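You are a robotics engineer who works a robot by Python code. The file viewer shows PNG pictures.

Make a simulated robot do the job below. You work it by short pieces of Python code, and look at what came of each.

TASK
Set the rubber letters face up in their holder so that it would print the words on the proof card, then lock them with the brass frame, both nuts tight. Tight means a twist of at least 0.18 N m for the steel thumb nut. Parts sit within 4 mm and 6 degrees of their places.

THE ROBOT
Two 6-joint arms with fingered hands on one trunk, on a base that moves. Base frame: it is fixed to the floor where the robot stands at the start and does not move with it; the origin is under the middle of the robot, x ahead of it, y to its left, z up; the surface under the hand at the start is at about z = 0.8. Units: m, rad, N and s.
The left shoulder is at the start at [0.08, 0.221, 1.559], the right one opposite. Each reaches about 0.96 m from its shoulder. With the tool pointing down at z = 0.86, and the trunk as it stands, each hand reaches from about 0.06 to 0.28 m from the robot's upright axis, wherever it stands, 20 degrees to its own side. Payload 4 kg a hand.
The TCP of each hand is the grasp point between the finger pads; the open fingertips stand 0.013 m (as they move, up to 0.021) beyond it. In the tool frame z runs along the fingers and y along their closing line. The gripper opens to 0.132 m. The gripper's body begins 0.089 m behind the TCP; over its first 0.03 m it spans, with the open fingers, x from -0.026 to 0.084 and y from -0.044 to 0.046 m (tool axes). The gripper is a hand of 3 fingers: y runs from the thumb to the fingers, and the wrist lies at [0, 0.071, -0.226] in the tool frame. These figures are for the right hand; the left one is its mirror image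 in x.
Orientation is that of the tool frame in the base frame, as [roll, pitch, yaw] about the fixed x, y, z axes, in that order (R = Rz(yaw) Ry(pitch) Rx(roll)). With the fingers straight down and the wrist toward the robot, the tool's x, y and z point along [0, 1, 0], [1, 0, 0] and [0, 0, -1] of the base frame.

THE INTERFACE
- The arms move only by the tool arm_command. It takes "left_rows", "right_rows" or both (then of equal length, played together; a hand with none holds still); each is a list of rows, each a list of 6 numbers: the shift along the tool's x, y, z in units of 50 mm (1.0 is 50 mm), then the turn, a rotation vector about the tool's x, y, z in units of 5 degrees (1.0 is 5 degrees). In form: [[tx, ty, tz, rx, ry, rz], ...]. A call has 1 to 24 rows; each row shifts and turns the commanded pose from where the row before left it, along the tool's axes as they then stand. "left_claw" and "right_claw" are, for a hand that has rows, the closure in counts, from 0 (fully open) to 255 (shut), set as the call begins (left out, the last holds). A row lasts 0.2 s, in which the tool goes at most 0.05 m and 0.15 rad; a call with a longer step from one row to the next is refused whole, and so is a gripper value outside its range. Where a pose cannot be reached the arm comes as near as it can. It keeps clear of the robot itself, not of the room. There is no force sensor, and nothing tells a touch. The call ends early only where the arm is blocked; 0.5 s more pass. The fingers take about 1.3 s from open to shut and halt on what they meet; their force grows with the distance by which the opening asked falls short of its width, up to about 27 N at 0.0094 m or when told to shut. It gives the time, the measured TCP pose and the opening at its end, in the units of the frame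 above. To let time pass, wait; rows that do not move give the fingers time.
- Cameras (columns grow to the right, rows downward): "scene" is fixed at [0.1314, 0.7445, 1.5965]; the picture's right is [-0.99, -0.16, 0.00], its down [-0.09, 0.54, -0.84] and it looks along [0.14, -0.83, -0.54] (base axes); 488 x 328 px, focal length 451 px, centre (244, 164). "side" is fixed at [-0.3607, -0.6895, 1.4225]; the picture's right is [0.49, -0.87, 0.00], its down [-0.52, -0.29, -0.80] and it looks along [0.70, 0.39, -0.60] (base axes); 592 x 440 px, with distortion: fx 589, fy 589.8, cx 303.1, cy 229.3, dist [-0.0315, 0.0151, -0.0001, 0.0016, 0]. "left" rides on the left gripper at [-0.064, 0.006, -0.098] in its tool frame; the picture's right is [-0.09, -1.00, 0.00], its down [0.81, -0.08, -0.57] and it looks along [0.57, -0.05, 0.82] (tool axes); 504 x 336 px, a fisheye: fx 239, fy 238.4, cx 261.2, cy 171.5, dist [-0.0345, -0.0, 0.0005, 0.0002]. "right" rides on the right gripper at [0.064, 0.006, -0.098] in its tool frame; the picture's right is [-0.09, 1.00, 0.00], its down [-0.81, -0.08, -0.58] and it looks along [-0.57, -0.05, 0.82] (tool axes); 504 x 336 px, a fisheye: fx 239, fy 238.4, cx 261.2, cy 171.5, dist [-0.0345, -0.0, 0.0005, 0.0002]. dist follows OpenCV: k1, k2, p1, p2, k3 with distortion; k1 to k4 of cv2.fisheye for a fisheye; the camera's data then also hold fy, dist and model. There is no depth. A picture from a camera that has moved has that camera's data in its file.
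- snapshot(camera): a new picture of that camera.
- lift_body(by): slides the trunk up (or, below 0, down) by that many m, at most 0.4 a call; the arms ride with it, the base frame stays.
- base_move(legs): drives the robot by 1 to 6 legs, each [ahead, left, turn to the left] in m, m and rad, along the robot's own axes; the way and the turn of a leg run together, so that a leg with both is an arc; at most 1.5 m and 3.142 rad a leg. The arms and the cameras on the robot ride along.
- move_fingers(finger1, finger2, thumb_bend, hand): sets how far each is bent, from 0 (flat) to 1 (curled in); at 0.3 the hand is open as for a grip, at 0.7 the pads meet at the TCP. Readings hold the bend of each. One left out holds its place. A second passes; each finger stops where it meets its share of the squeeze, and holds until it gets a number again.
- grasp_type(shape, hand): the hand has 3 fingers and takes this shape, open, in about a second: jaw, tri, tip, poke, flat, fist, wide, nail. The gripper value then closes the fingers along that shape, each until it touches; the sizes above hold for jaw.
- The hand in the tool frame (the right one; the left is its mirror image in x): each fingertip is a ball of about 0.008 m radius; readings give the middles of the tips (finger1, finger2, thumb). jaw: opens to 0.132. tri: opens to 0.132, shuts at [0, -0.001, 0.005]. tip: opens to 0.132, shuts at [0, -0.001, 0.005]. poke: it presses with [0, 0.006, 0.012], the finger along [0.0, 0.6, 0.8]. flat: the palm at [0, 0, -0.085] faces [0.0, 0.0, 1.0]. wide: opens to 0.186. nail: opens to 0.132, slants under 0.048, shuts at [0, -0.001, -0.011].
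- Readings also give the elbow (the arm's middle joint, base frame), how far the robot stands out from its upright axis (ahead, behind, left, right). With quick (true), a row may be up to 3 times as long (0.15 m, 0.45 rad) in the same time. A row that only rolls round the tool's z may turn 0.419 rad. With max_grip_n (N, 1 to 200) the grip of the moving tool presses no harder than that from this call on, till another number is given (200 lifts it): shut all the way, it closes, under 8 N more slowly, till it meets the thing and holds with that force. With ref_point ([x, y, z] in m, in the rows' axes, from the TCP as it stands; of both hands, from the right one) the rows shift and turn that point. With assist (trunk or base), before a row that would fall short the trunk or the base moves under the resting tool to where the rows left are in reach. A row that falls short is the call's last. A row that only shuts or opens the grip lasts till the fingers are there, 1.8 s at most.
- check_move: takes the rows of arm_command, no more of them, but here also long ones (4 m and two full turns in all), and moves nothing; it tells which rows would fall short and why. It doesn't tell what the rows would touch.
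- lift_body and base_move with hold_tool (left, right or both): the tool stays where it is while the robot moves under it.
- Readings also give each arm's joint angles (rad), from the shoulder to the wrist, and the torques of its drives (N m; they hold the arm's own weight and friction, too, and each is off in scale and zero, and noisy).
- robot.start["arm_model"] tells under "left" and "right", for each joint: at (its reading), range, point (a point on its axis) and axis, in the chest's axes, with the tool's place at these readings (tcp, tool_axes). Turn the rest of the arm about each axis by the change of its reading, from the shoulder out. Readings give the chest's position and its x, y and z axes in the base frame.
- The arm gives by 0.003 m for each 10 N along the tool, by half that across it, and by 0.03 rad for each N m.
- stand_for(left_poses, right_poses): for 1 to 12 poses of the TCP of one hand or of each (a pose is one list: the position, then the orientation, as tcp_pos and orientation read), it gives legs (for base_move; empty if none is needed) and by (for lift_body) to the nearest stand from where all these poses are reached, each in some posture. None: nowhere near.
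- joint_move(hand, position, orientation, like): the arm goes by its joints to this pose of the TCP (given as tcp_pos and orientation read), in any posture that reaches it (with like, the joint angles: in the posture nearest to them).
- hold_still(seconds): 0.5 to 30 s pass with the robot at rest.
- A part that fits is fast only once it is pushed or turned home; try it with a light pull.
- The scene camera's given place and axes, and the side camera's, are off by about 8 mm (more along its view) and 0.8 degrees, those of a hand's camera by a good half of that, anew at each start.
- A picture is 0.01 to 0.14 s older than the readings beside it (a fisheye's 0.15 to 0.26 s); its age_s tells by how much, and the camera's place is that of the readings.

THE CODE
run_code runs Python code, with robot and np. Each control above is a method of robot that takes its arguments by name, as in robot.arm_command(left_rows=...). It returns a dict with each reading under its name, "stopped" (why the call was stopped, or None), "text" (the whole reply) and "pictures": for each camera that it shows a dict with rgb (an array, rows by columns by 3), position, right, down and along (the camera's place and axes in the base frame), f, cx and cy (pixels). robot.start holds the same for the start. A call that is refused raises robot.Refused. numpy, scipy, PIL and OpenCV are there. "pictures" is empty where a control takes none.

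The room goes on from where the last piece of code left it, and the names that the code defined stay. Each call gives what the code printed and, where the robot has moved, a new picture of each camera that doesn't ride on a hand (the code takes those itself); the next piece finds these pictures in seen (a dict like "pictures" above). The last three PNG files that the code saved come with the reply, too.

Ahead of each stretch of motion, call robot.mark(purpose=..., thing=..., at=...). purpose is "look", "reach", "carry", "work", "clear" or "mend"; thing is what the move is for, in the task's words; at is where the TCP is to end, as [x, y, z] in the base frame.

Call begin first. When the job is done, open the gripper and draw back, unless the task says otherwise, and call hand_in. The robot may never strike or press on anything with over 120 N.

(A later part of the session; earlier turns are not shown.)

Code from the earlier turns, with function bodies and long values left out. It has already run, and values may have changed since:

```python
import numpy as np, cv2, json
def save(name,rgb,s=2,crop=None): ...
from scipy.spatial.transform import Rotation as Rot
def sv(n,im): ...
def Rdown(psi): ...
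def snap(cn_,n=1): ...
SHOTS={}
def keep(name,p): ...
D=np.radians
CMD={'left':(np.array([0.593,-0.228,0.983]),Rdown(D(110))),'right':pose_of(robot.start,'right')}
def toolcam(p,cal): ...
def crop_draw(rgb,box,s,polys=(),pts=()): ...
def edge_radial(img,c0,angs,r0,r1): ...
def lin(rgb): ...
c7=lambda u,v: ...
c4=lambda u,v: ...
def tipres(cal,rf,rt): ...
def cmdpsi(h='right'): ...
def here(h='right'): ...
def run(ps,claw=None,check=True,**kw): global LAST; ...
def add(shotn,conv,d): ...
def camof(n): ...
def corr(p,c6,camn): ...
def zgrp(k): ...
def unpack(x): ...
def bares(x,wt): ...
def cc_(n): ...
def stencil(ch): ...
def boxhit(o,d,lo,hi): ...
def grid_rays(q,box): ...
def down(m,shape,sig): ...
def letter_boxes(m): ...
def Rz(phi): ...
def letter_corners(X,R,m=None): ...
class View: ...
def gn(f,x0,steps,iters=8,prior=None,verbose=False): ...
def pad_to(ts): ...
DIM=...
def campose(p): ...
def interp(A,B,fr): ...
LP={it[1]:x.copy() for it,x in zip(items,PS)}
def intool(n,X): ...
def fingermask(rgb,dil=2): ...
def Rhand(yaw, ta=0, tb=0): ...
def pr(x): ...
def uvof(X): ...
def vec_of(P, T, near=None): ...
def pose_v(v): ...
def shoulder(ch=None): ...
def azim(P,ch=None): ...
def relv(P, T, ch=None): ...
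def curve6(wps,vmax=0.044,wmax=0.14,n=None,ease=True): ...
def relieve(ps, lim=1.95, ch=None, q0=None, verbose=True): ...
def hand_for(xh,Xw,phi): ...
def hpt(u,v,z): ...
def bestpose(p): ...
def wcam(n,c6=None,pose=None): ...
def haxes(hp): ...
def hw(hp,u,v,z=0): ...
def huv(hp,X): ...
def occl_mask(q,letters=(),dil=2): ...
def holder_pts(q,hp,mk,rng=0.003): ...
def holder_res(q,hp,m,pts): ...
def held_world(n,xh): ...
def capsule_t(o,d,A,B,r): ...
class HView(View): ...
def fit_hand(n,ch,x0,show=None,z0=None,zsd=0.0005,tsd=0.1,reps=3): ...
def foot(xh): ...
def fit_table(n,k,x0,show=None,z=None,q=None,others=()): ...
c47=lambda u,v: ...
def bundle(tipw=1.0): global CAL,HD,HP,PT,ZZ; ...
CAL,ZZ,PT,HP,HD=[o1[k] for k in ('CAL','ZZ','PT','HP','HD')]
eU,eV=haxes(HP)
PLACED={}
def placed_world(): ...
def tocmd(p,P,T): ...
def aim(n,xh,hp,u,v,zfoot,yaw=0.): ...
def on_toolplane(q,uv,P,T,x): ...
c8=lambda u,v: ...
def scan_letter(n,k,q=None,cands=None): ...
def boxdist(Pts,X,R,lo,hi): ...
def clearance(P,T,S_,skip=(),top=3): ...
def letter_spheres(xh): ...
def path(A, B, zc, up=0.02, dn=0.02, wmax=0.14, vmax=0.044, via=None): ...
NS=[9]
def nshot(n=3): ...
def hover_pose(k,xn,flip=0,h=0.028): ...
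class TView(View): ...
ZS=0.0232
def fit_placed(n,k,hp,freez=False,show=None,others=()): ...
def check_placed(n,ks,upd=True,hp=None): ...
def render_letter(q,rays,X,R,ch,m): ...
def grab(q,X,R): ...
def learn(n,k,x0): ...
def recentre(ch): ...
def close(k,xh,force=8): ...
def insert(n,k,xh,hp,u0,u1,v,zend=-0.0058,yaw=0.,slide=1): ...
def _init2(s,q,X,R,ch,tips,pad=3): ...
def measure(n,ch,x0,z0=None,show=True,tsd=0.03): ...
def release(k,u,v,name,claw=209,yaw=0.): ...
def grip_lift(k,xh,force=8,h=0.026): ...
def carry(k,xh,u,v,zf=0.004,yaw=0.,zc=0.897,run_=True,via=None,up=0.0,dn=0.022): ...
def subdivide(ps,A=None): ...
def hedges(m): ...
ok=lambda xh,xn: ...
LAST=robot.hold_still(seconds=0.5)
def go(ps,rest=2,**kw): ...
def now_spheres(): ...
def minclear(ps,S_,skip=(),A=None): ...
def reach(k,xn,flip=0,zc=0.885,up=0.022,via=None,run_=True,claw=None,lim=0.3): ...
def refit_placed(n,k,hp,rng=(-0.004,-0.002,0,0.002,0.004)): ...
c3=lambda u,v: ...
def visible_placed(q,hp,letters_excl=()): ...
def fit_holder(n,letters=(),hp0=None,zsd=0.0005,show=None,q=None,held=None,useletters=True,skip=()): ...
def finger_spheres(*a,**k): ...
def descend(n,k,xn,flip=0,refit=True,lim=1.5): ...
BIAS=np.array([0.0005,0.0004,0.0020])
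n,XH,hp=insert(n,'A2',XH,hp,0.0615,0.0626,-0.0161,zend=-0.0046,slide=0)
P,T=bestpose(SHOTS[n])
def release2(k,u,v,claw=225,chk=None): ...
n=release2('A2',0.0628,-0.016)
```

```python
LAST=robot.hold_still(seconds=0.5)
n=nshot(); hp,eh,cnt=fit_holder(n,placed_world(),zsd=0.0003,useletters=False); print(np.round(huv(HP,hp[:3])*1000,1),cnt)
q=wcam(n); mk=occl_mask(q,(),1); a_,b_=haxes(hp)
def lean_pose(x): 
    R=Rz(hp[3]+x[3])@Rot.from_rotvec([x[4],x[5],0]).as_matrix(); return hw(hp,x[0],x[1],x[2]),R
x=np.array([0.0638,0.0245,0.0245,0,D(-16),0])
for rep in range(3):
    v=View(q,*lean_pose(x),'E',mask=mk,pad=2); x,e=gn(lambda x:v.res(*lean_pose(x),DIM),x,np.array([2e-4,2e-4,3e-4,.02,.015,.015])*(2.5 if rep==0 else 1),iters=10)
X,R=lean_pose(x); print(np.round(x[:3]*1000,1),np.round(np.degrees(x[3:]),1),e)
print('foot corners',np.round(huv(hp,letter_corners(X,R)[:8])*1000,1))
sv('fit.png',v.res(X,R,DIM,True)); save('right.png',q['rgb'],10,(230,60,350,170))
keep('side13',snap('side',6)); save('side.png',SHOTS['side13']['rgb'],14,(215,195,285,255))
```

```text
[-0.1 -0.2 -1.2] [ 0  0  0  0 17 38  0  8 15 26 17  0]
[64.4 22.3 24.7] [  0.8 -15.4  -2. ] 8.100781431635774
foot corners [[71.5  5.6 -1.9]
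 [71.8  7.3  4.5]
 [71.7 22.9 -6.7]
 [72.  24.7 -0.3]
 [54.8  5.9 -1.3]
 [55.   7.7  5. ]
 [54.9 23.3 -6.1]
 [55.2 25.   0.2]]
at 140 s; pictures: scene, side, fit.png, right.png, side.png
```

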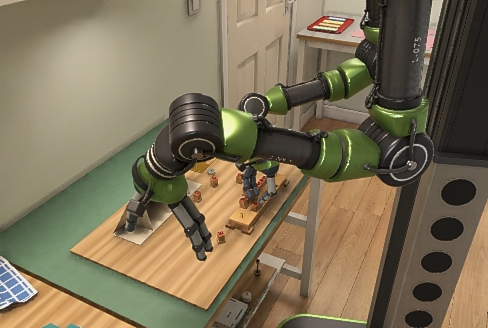

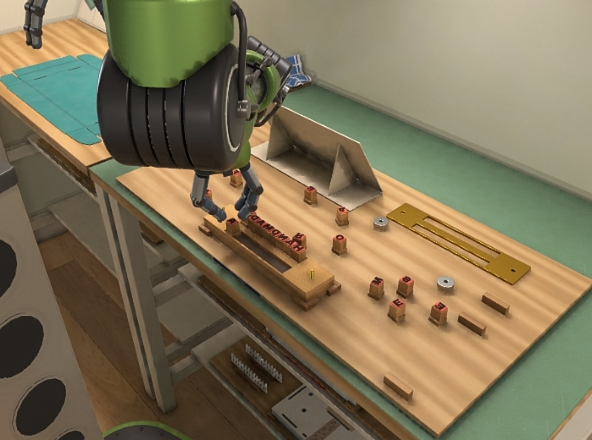

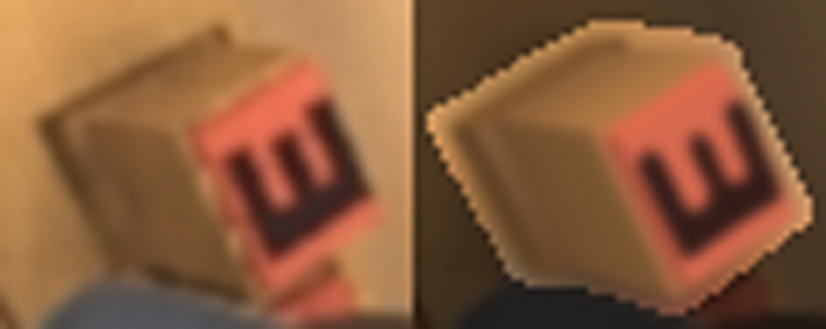

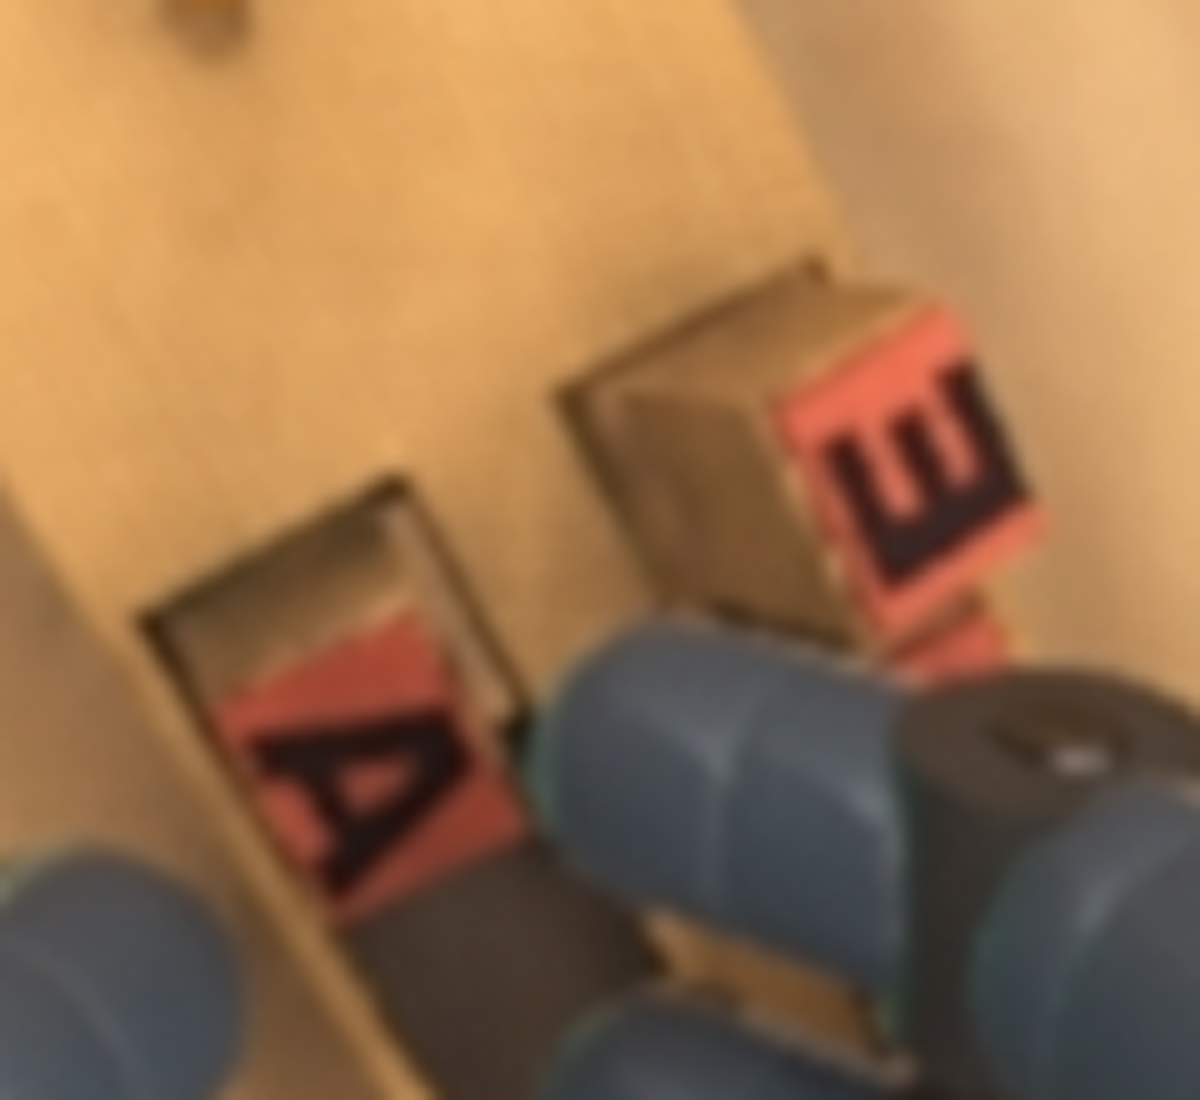

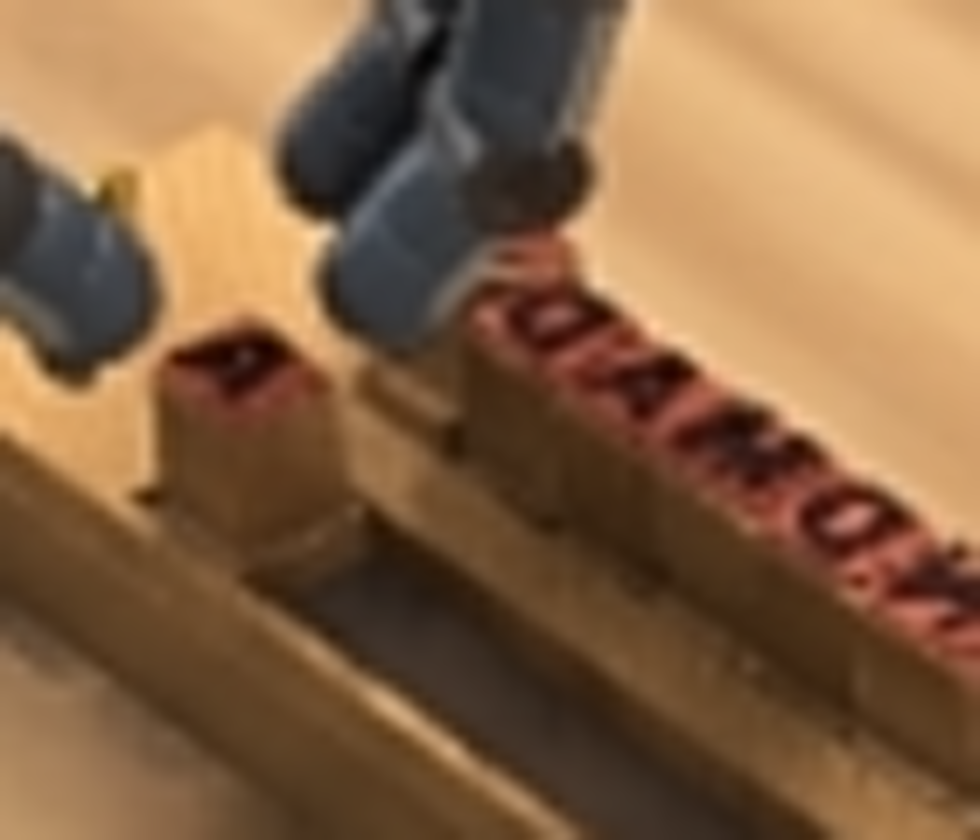

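```python
Tm=Rdown(HP[3]+np.pi/2); tip1=np.array([0.012,0.0215,0.0051])
def nudge_pose(v,z=0.0165): return hw(HP,0.064,v,z)-Tm@tip1,Tm
P,T=nudge_pose(0.0420); ps=relieve(path(CMD['right'],(P-BIAS,T),0.887,up=0.0,dn=0.018)); PLACED['E1']=(0.0644,0.0223,0.0262,0.)
print(minclear(ps,finger_spheres(0.0215)))
robot.mark(purpose='mend',thing='rubber letter E',at=nudge_pose(0.0305)[0].tolist())
go(ps,rest=2,claw=205); print(LAST['right_fingertips'])
PLACED['E1']=(0.0638,0.0163,ZS,0.)
n=nshot(); hp,eh,cnt=fit_holder(n,placed_world(),zsd=0.0003,skip=('E1','A2'),show='hold.png'); print(np.round(huv(HP,hp[:3])*1000,1),cnt)
P,T=bestpose(SHOTS[n]); print('finger 1',np.round(huv(hp,P+T@tip1)*1000,1)); save('right.png',SHOTS[n]['rgb'],5,(160,0,400,200))
```

```text
17 rows; lean max 7.7 end 0.0 elbow min 1.33 j6 -1.95..-1.69 |j7| 0.90 err 0.0000
[('@E1', 4.3), ('@A1', 11.0), ('@D1', 11.8), ('@A2', 13.1)]
t 143.6 stopped None cmd [ 0.3143 -0.2543  0.8591] 71.8 err mm [-0.3 -0.5  1.4] deg [ 0.14 -0.05 -0.12] w 0.0251 q [-0.527, -0.03, 0.0, 1.347, -0.457, -1.847, -0.728] trunk 0.001
[[0.0114, 0.0207, 0.0061], [-0.0115, 0.0208, 0.0049], [0.0, -0.0219, 0.0043]]
   letter refs {'D1': [-1.5, -0.4], 'A1': [-1.0, -0.5], 'M1': [-1.1, -0.8], 'D2': [-0.7, -1.0], 'N': [-0.4, -1.0]}
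[-1.6 -0.1 -1.7] [ 0  0  0  0 41 41  0  8 15 19 17  0]
finger 1 [64.6 41.5 17.8]
at 144 s; pictures: scene, side, hold.png, right.png
```

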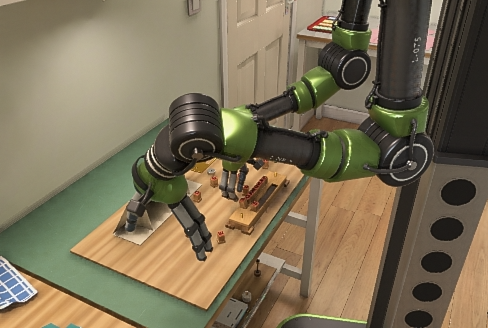

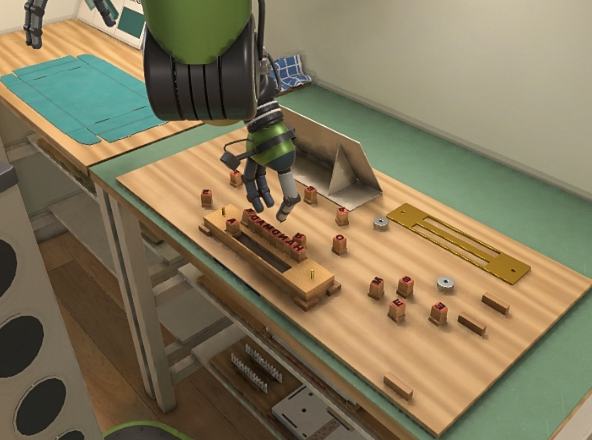

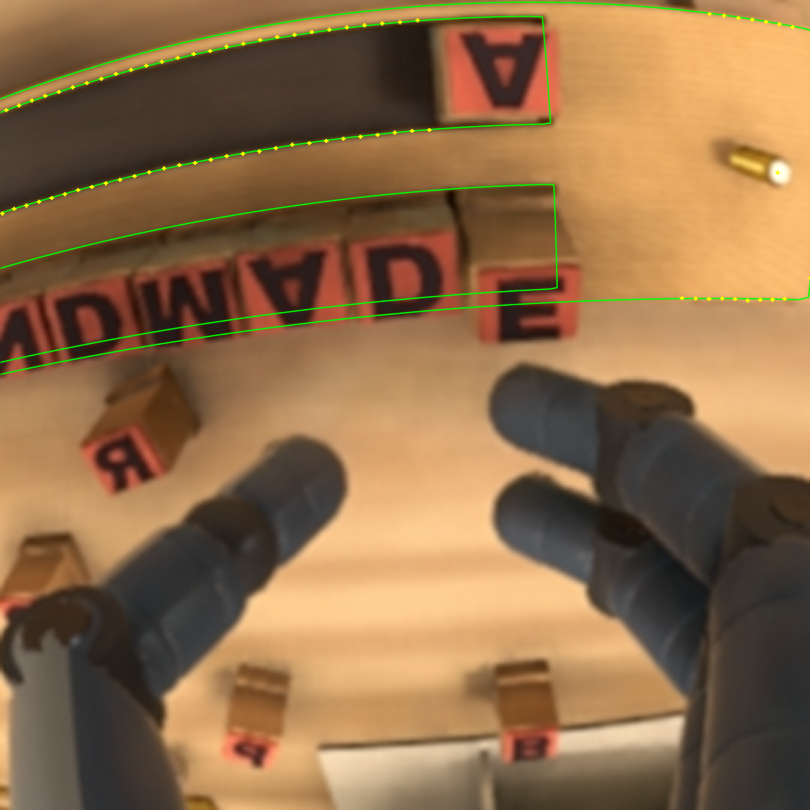

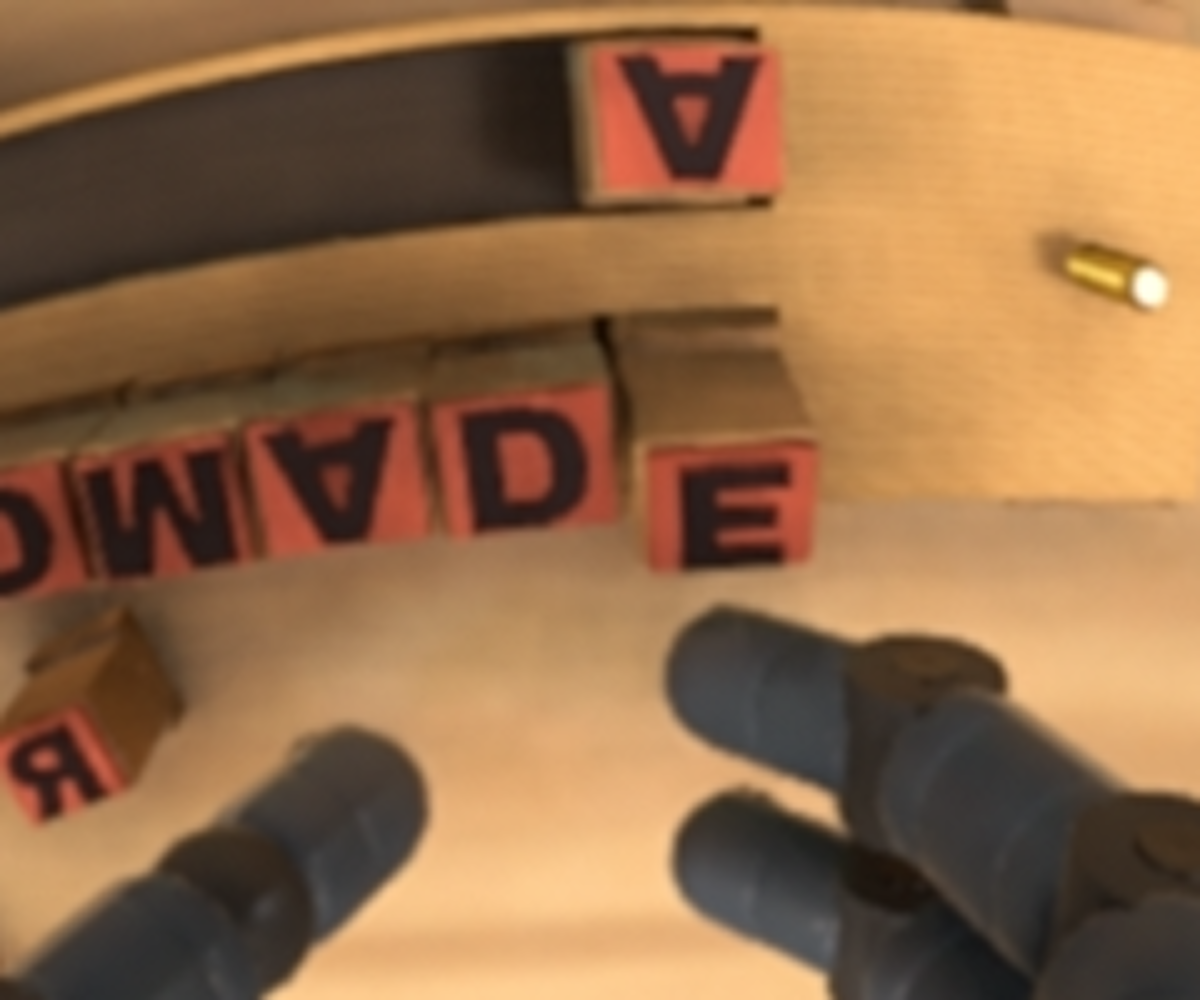

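```python
def aim_tip(n,hp,u,v,z): return tocmd(SHOTS[n],hw(hp,u,v,z)-Tm@tip1,Tm)
go([aim_tip(n,hp,0.064,v,z) for v,z in ((0.038,0.017),(0.035,0.0168),(0.0325,0.0163),(0.0306,0.016))],rest=2)
n=nshot(); hp,eh,cnt=fit_holder(n,placed_world(),zsd=0.0003,useletters=False,show='hold.png'); print(np.round(huv(HP,hp[:3])*1000,1),cnt)
P,T=bestpose(SHOTS[n]); print('finger 1',np.round(huv(hp,P+T@tip1)*1000,1)); save('right.png',SHOTS[n]['rgb'],5,(160,0,400,200))
for k in ('E1','D1','A1','M1','D2','N','A2'): refit_placed(n,k,hp,(-0.0015,0))
```

```text
t 145.1 stopped None cmd [ 0.3039 -0.2515  0.8573] 71.9 err mm [ 0.5 -0.3  1.4] deg [ 0.17 -0.07 -0.28] w 0.0251 q [-0.546, -0.045, 0.0, 1.358, -0.447, -1.848, -0.707] trunk 0.001
[-0.4 -0.1 -0.9] [ 0  0  0  0 41 41  0  8  4 27 15  0]
finger 1 [63.1 31.6 15.1]
  refit E1 u 63.1 v 15.2 yaw 2.2 e 10.0
  refit D1 u 44.4 v 15.6 yaw 2.0 e 8.0
  refit A1 u 27.2 v 15.1 yaw 0.5 e 9.7
  refit M1 u 9.5 v 15.7 yaw 0.5 e 8.8
  refit D2 u -7.8 v 15.4 yaw 0.4 e 6.7
  refit N u -25.2 v 15.3 yaw -1.2 e 8.2
  refit A2 u 61.9 v -16.1 yaw -1.2 e 8.7
at 145 s; pictures: scene, side, hold.png, right.png
```

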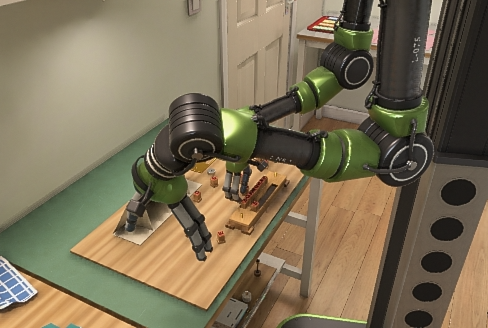

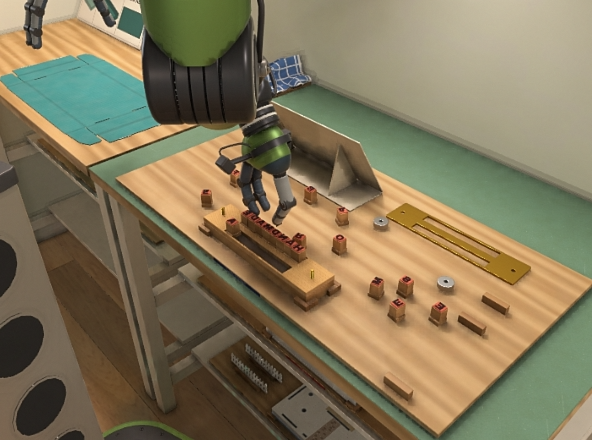

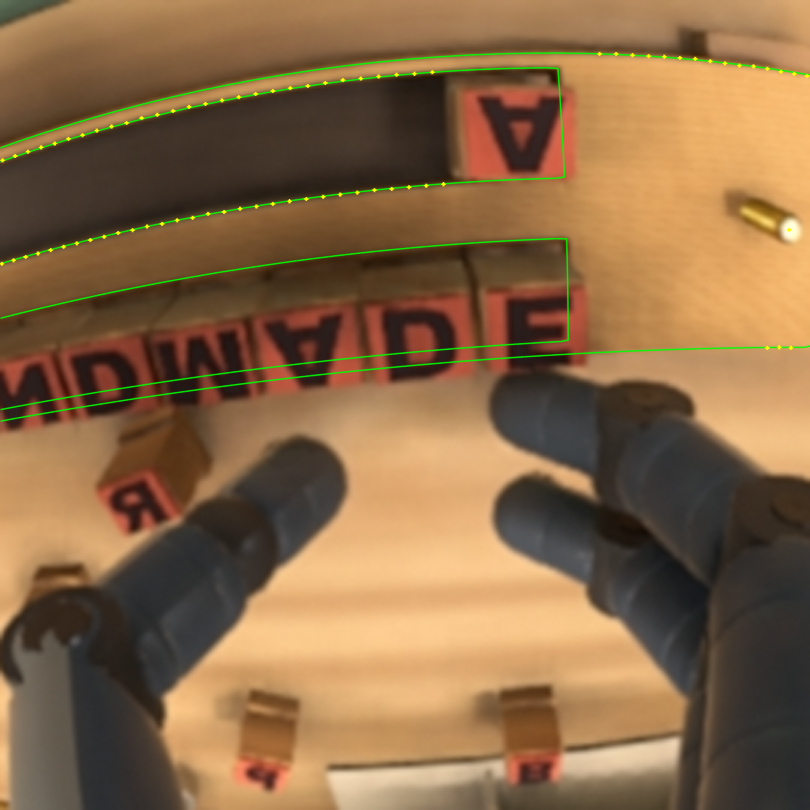

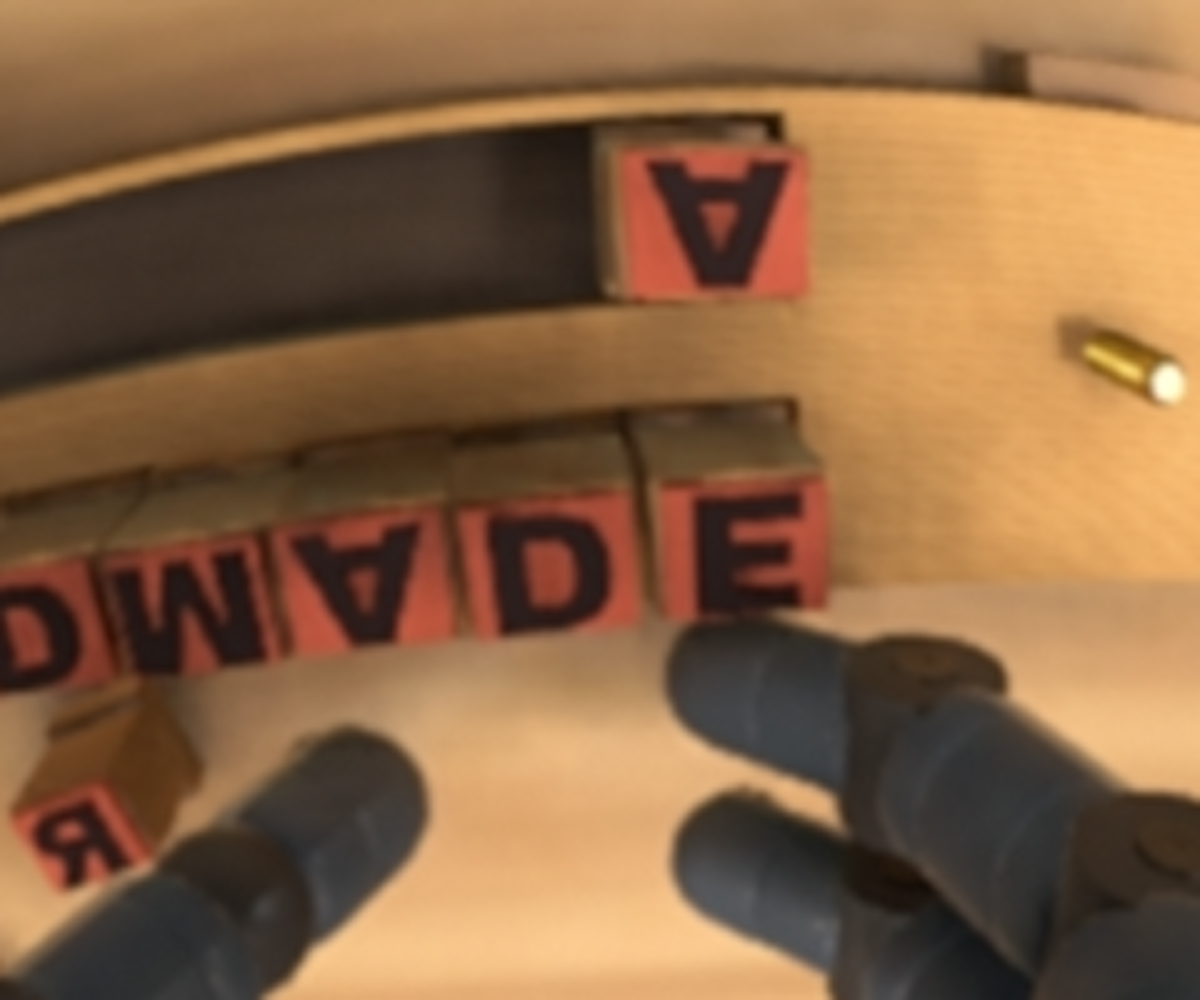

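```python
ZS=0.0219
for k in list(PLACED): PLACED[k]=(PLACED[k][0],PLACED[k][1],ZS,PLACED[k][3])
vis=visible_placed(wcam(n),hp); print(vis)
for k in vis: PLACED[k]=refit_placed(n,k,hp,(-0.0015,0))
for k in ('A3','H1'):
    if k not in vis: PLACED[k]=(PLACED[k][0]-0.0007,0.016,ZS,0.)
XC=np.array([0.0020,0.0012,-0.0030,D(113),0,D(5)])
LP['R'][2]=D(177.5)
B=hover_pose('R',XC); a_=relv(*CMD['right']); b_=relv(*B); m_=a_.copy(); m_[:3]+=0.008*eV-0.002*eU+[0,0,0.002]
ps=[pose_v(m_)]+[pose_v(v) for v in curve6([m_,b_],vmax=0.03)]; print(minclear(ps,now_spheres()))
robot.mark(purpose='reach',thing='rubber letter R',at=[*LP['R'][:2],0.837])
go(relieve(ps),rest=2); n=nshot(); save('right.png',SHOTS[n]['rgb'],2)
x,v,t=learn(n,'R',fit_table(n,'R',LP['R'])[0]); recentre('R'); LP['R']=x
hp,eh,cnt=fit_holder(n,placed_world(),zsd=0.0003,useletters=False); print(np.round(huv(HP,hp[:3])*1000,1),cnt)
for k in visible_placed(wcam(n),hp): refit_placed(n,k,hp,(-0.0015,0,0.0015))
xh=descend(n,'R',XC,lim=3)
if ok(xh,XC): XH=grip_lift('R',xh)
```

```text
['A2', 'D1', 'A1', 'E1', 'M1', 'D2', 'N', 'A3', 'H1']
  refit A2 u 62.1 v -15.9 yaw -1.2 e 8.4
  refit D1 u 44.4 v 16.1 yaw 2.8 e 7.8
  refit A1 u 27.0 v 15.7 yaw 0.4 e 9.6
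  refit E1 u 63.3 v 15.7 yaw 2.2 e 9.9
  refit M1 u 9.0 v 16.2 yaw 0.7 e 9.1
  refit D2 u -8.5 v 15.9 yaw 0.5 e 6.9
  refit N u -26.1 v 15.8 yaw -1.2 e 8.5
  refit A3 u -43.8 v 16.1 yaw -0.4 e 8.2
  refit H1 u -61.9 v 15.4 yaw -1.0 e 10.2
[('@E1', 2.9), ('@D1', 5.7), ('holder', 8.5), ('R', 8.5)]
5 rows; lean max 0.0 end 0.0 elbow min 1.34 j6 -1.84..-1.78 |j7| 0.84 err 0.0000
t 146.9 stopped None cmd [ 0.297  -0.3176  0.8631] 64.4 err mm [ 1.9 -0.   1. ] deg [-0.01 -0.06 -0.05] w 0.0251 q [-0.297, -0.148, 0.0, 1.489, -0.433, -1.785, -0.838] trunk 0.001
learned R [ 0.2969 -0.3153] 175.4 e 6.9 6.2 box [-5.4  5.6 -6.2  5.4]
[ 0.2  1.3 -1. ] [ 0  0  0  0 41 18  0  8 23 15  9  9]
  refit N u -26.6 v 15.8 yaw -0.3 e 9.0
  refit D2 u -9.0 v 15.9 yaw 0.1 e 7.8
  refit A3 u -44.3 v 16.1 yaw -0.7 e 8.2
  refit M1 u 8.6 v 16.2 yaw -0.2 e 12.8
  refit H1 u -62.4 v 15.4 yaw -0.6 e 8.2
  refit A1 u 26.5 v 15.7 yaw 0.9 e 8.6
  refit D1 u 43.8 v 16.1 yaw 1.2 e 9.7
  refit E1 u 62.5 v 15.7 yaw 0.2 e 9.6
R [ 0.2965 -0.3151] 175.0 e 6.3 moved [-0.3  0.2]
clear [('holder', 12.0), ('@M1', 16.0), ('@D2', 16.5)]
t 147.9 stopped None cmd [ 0.2958 -0.3171  0.8363] 62.0 err mm [ 2.6 -0.5  1.4] deg [-0.06  0.04 -0.15] w 0.0251 q [-0.291, -0.119, 0.0, 1.381, -0.41, -1.73, -0.771] trunk 0.001
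  before closing xyz mm [ 3.4  1.5 -3. ]  yaw,ta,tb [114.3  -0.5   5.3] e 3.8 | by table height [ 3.   1.6 -2.3]
t 149.2 stopped None cmd [ 0.2958 -0.3171  0.8363] 62.0 err mm [ 2.7 -0.5  1.3] deg [-0.11  0.07  0.02] w 0.0071 q [-0.291, -0.119, 0.0, 1.379, -0.41, -1.73, -0.773] trunk 0.001
t 150.4 stopped None cmd [ 0.2958 -0.3171  0.8623] 62.0 err mm [ 2.1 -1.3  1.8] deg [-0.11  0.07  0.02] w 0.0089 q [-0.293, -0.147, 0.0, 1.489, -0.417, -1.803, -0.805] trunk 0.001
  tips [[0.0126, 0.0151, 0.0063], [-0.0121, 0.0047, 0.0039], [-0.0001, -0.0133, 0.0028]]
  held xyz mm [ 4.5  4.2 -5.1]  yaw,ta,tb [113.4   4.9   6.8] e 5.1 foot [ 5.5 -0.  24.4]
at 150 s; pictures: scene, side, fit.png, right.png
```

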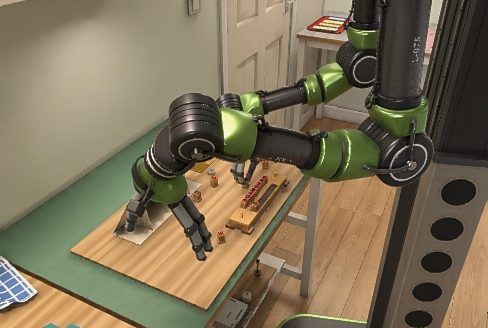

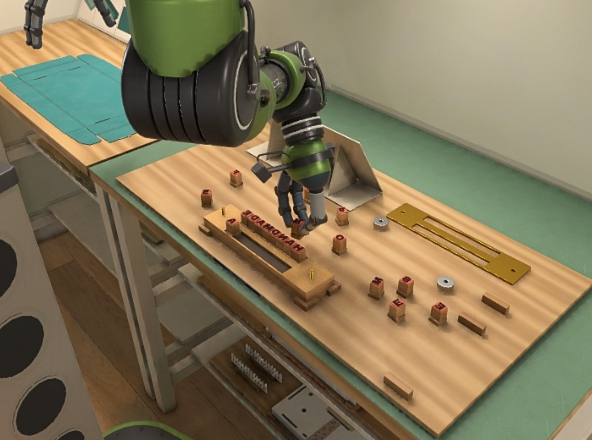

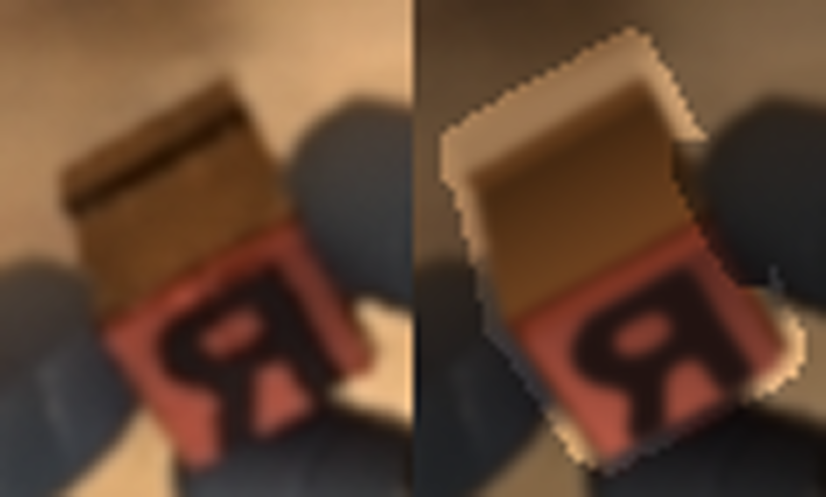

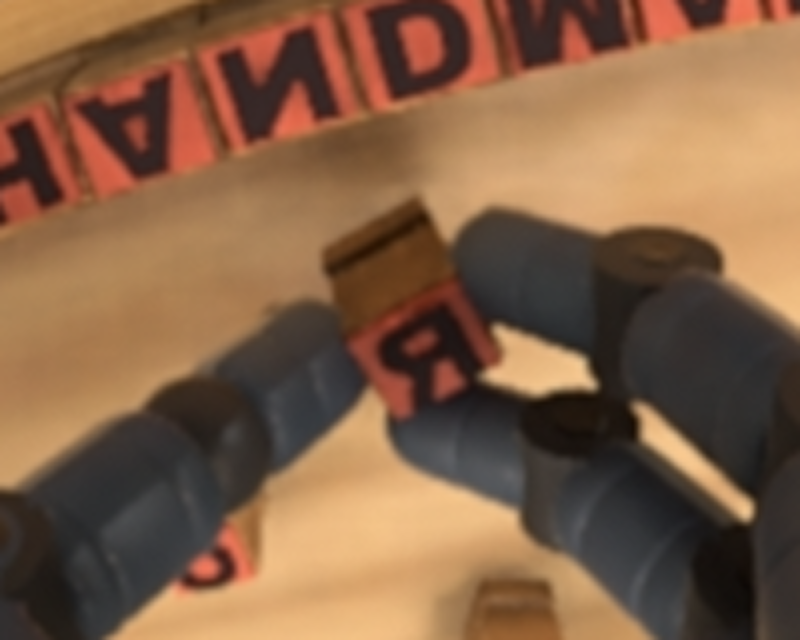

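```python
import inspect
n='R%d'%NS[0]
for ta0,tb0 in ((0,7),(-3,3),(2,7),(0,0)):
    x,e=fit_hand(n,'R',[.0045,.004,-.005,D(113.5),D(ta0),D(tb0)],tsd=0.02,zsd=0.0003); print(pr(x),round(e,1))
XH,e=fit_hand(n,'R',[.0045,.004,-.005,D(113.5),0,D(7)],'fit.png',tsd=0.02,zsd=0.0003)
save('right.png',SHOTS[n]['rgb'],4,(170,70,370,230))
print(LAST['right_fingertips'],LAST['right_grip_width'])
ps=carry('R',XH,0.011,-0.016,zf=0.0036,run_=False)
```

```text
xyz mm [ 4.5  4.2 -5.1]  yaw,ta,tb [113.8  -1.5   7.8] 4.4
xyz mm [ 4.5  4.2 -5.1]  yaw,ta,tb [113.7  -1.5   7.8] 4.4
xyz mm [ 4.4  4.2 -5.1]  yaw,ta,tb [113.7  -1.4   7.8] 4.4
xyz mm [ 4.5  4.2 -5.1]  yaw,ta,tb [113.8  -1.5   7.6] 4.5
[[0.0126, 0.0151, 0.0063], [-0.0121, 0.0047, 0.0039], [-0.0001, -0.0133, 0.0028]] 0.0089
27 rows; lean max 6.2 end 0.0 elbow min 1.59 j6 -1.95..-0.71 |j7| 2.64 err 0.0000
  carry clear [('holder', 3.1), ('@A2', 9.3), ('@A1', 11.8), ('@D1', 12.6)]
at 150 s; pictures: fit.png, right.png
```

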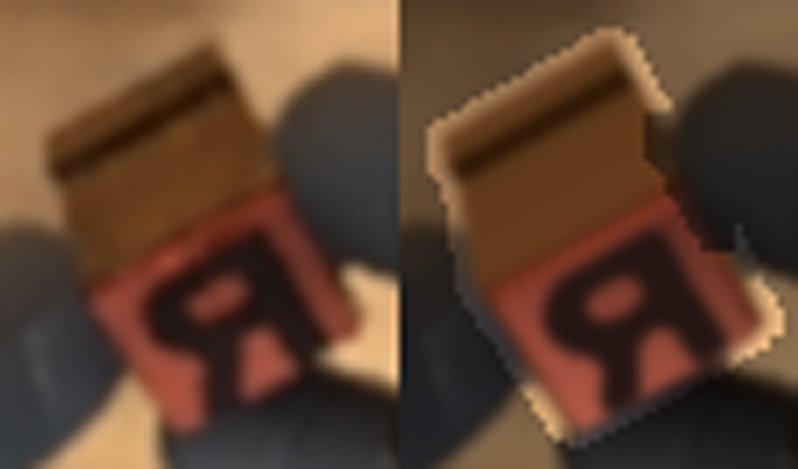

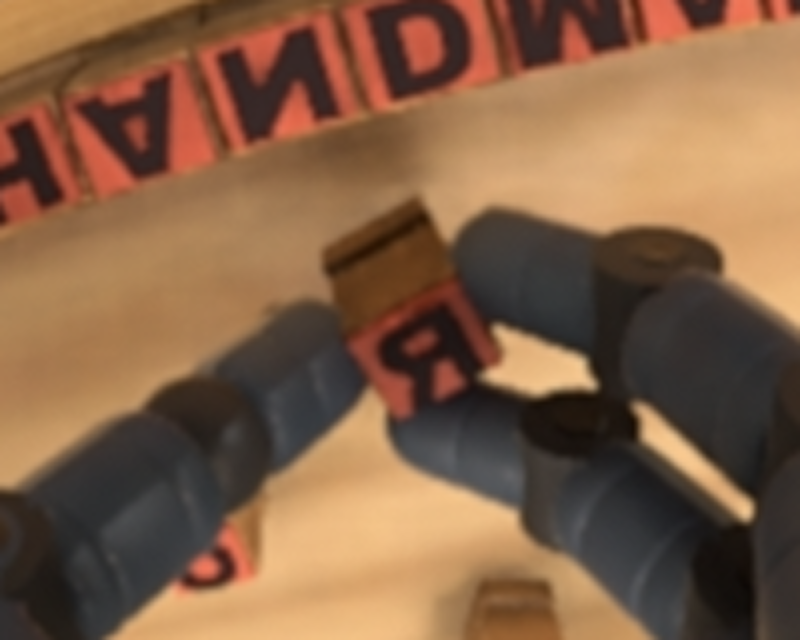

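```python
robot.mark(purpose='carry',thing='rubber letter R',at=hw(HP,0.011,-0.016,0.02).tolist())
n,XH,hp=carry('R',XH,0.011,-0.016,zf=0.0036)
save('right.png',SHOTS[n]['rgb'],2)
```

```text
27 rows; lean max 6.2 end 0.0 elbow min 1.59 j6 -1.95..-0.71 |j7| 2.64 err 0.0000
  carry clear [('holder', 3.1), ('@A2', 9.3), ('@A1', 11.8), ('@D1', 12.6)]
t 152.2 stopped None cmd [ 0.2818 -0.3027  0.899 ] 15.4 err mm [0.7 0.3 1.7] deg [ 0.14 -0.06 -0.22] w 0.0089 q [-0.209, -0.248, 0.0, 1.703, 0.005, -1.957, -0.075] trunk 0.001
t 157.1 stopped None cmd [ 0.2374 -0.257   0.865 ] -132.3 err mm [0.5 1.2 3. ] deg [ 0.22 -0.17 -0.14] w 0.0083 q [-0.487, -0.468, 0.0, 1.745, 0.206, -0.707, 2.646] trunk 0.001
   letter refs {'M1': [-0.7, 0.2], 'D2': [-0.7, 0.2], 'N': [-0.6, 0.3], 'A1': [-0.7, 0.3], 'A3': [-0.6, 0.2]}
R66 xyz mm [ 5.1  3.8 -5.7]  yaw,ta,tb [113.5  -1.2   6.6] e 5.6 | holder d [-0.3 -0.7 -0.1] 0.05 e 0.14 [ 0  0  0  0 34 18  0  8 23 15  9  6] 
   foot uvz [ 11.8 -14.5   5.1] top [ 12.3 -14.8  34.9] yaw -0.5 lean u,v [ 0.8 -0.4]
at 157 s; pictures: scene, side, hold.png, fit.png, right.png
```

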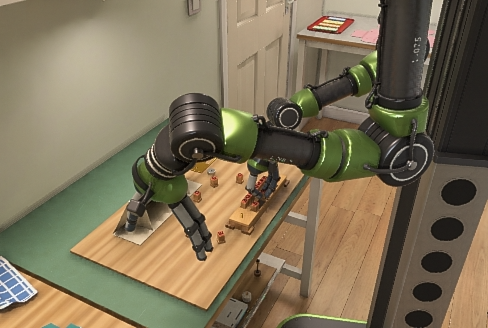

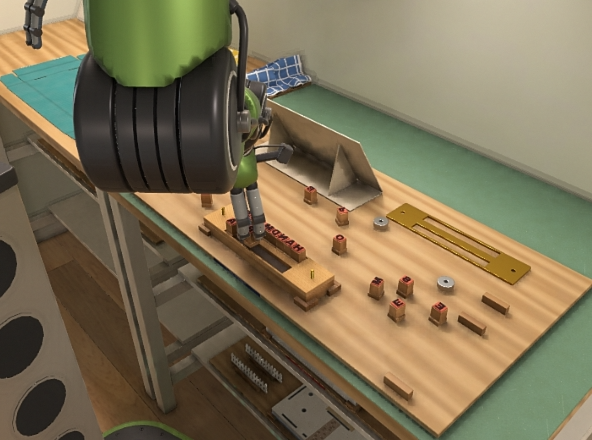

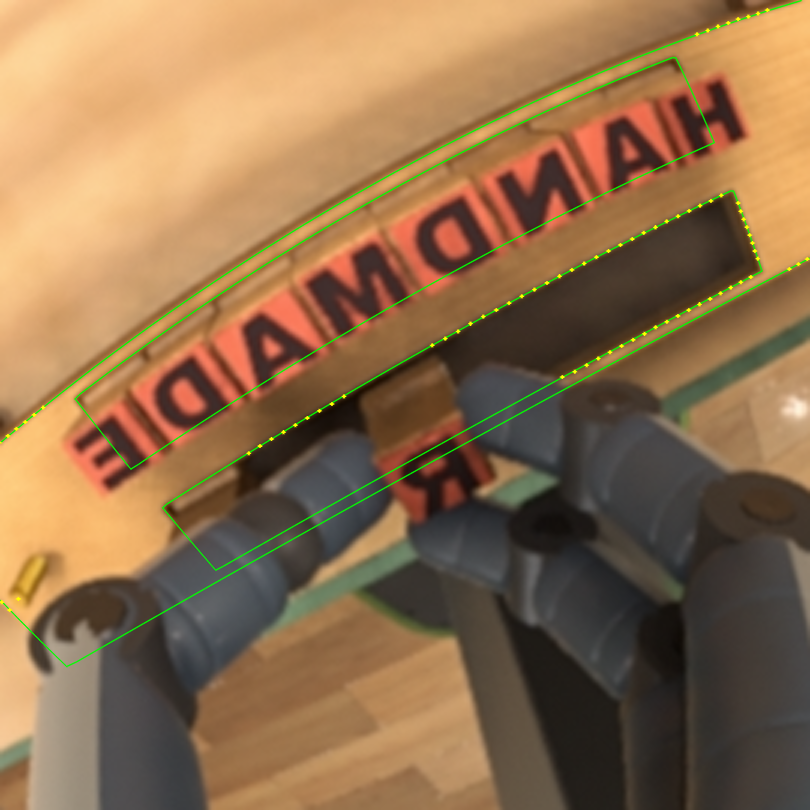

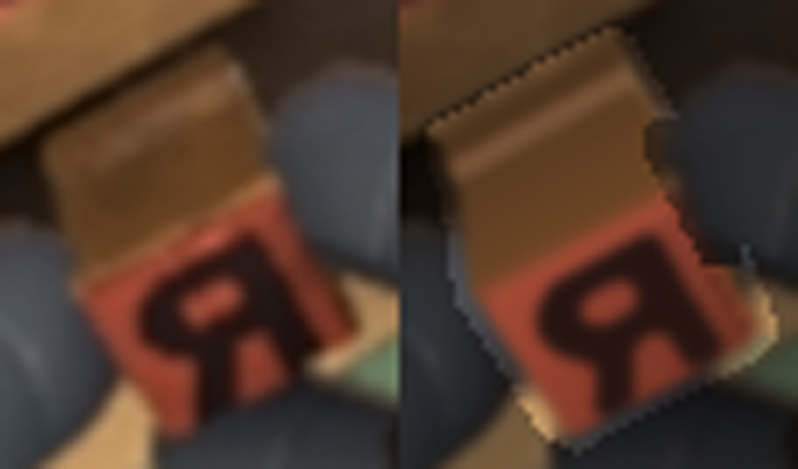

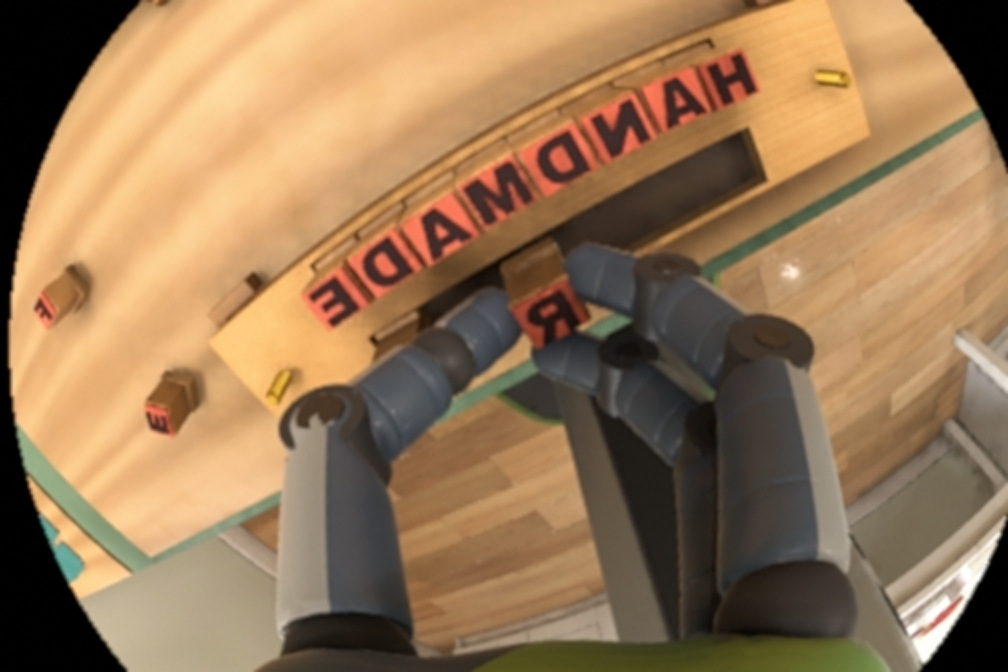

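```python
for u in (0.010,0.012,0.014):
    P,T=hand_for(XH,hw(HP,u,-0.016,-0.0052+DIM['H']),HP[3])
    print(u,clearance(P,T,now_spheres()),clearance(P,T,finger_spheres(0.0195,0.020)))
n,XH,hp=insert(n,'R',XH,hp,0.0105,0.0105,-0.016,zend=-0.0052,slide=0)
```

```text
0.01 [('holder', 3.4), ('@A2', 3.9), ('@D1', 9.0)] [('@A2', 0.6), ('holder', 2.8), ('@D1', 6.8)]
0.012 [('@A2', 2.2), ('holder', 3.4), ('@D1', 8.9)] [('@A2', -0.6), ('holder', 2.8), ('@D1', 6.7)]
0.014 [('@A2', 0.6), ('holder', 3.4), ('@D1', 8.8)] [('@A2', -1.8), ('holder', 2.8), ('@D1', 6.6)]
t 158.4 stopped None cmd [ 0.2356 -0.2582  0.8548] -131.7 err mm [ 0.6 -0.4  3.2] deg [-0.23 -0.29 -0.03] w 0.008 q [-0.469, -0.464, 0.0, 1.71, 0.246, -0.681, 2.594] trunk 0.001
   letter refs {'D2': [-0.7, 0.2], 'M1': [-0.6, 0.1], 'N': [-0.6, 0.2], 'A1': [-0.7, 0.2], 'A3': [-0.6, 0.3]}
R67 xyz mm [ 4.9  3.2 -5.9]  yaw,ta,tb [113.6  -2.    4.9] e 4.9 | holder d [-1.8 -0.4 -0.7] 0.13 e 0.14 [ 0  0  0  0 33 15  0  8 22 15  9  6] 
   foot uvz [ 10.1 -15.9  -4.1] top [ 11.2 -15.6  25.7] yaw 0.1 lean u,v [2.2 0.5]
at 158 s; pictures: scene, side, hold.png, fit.png
```

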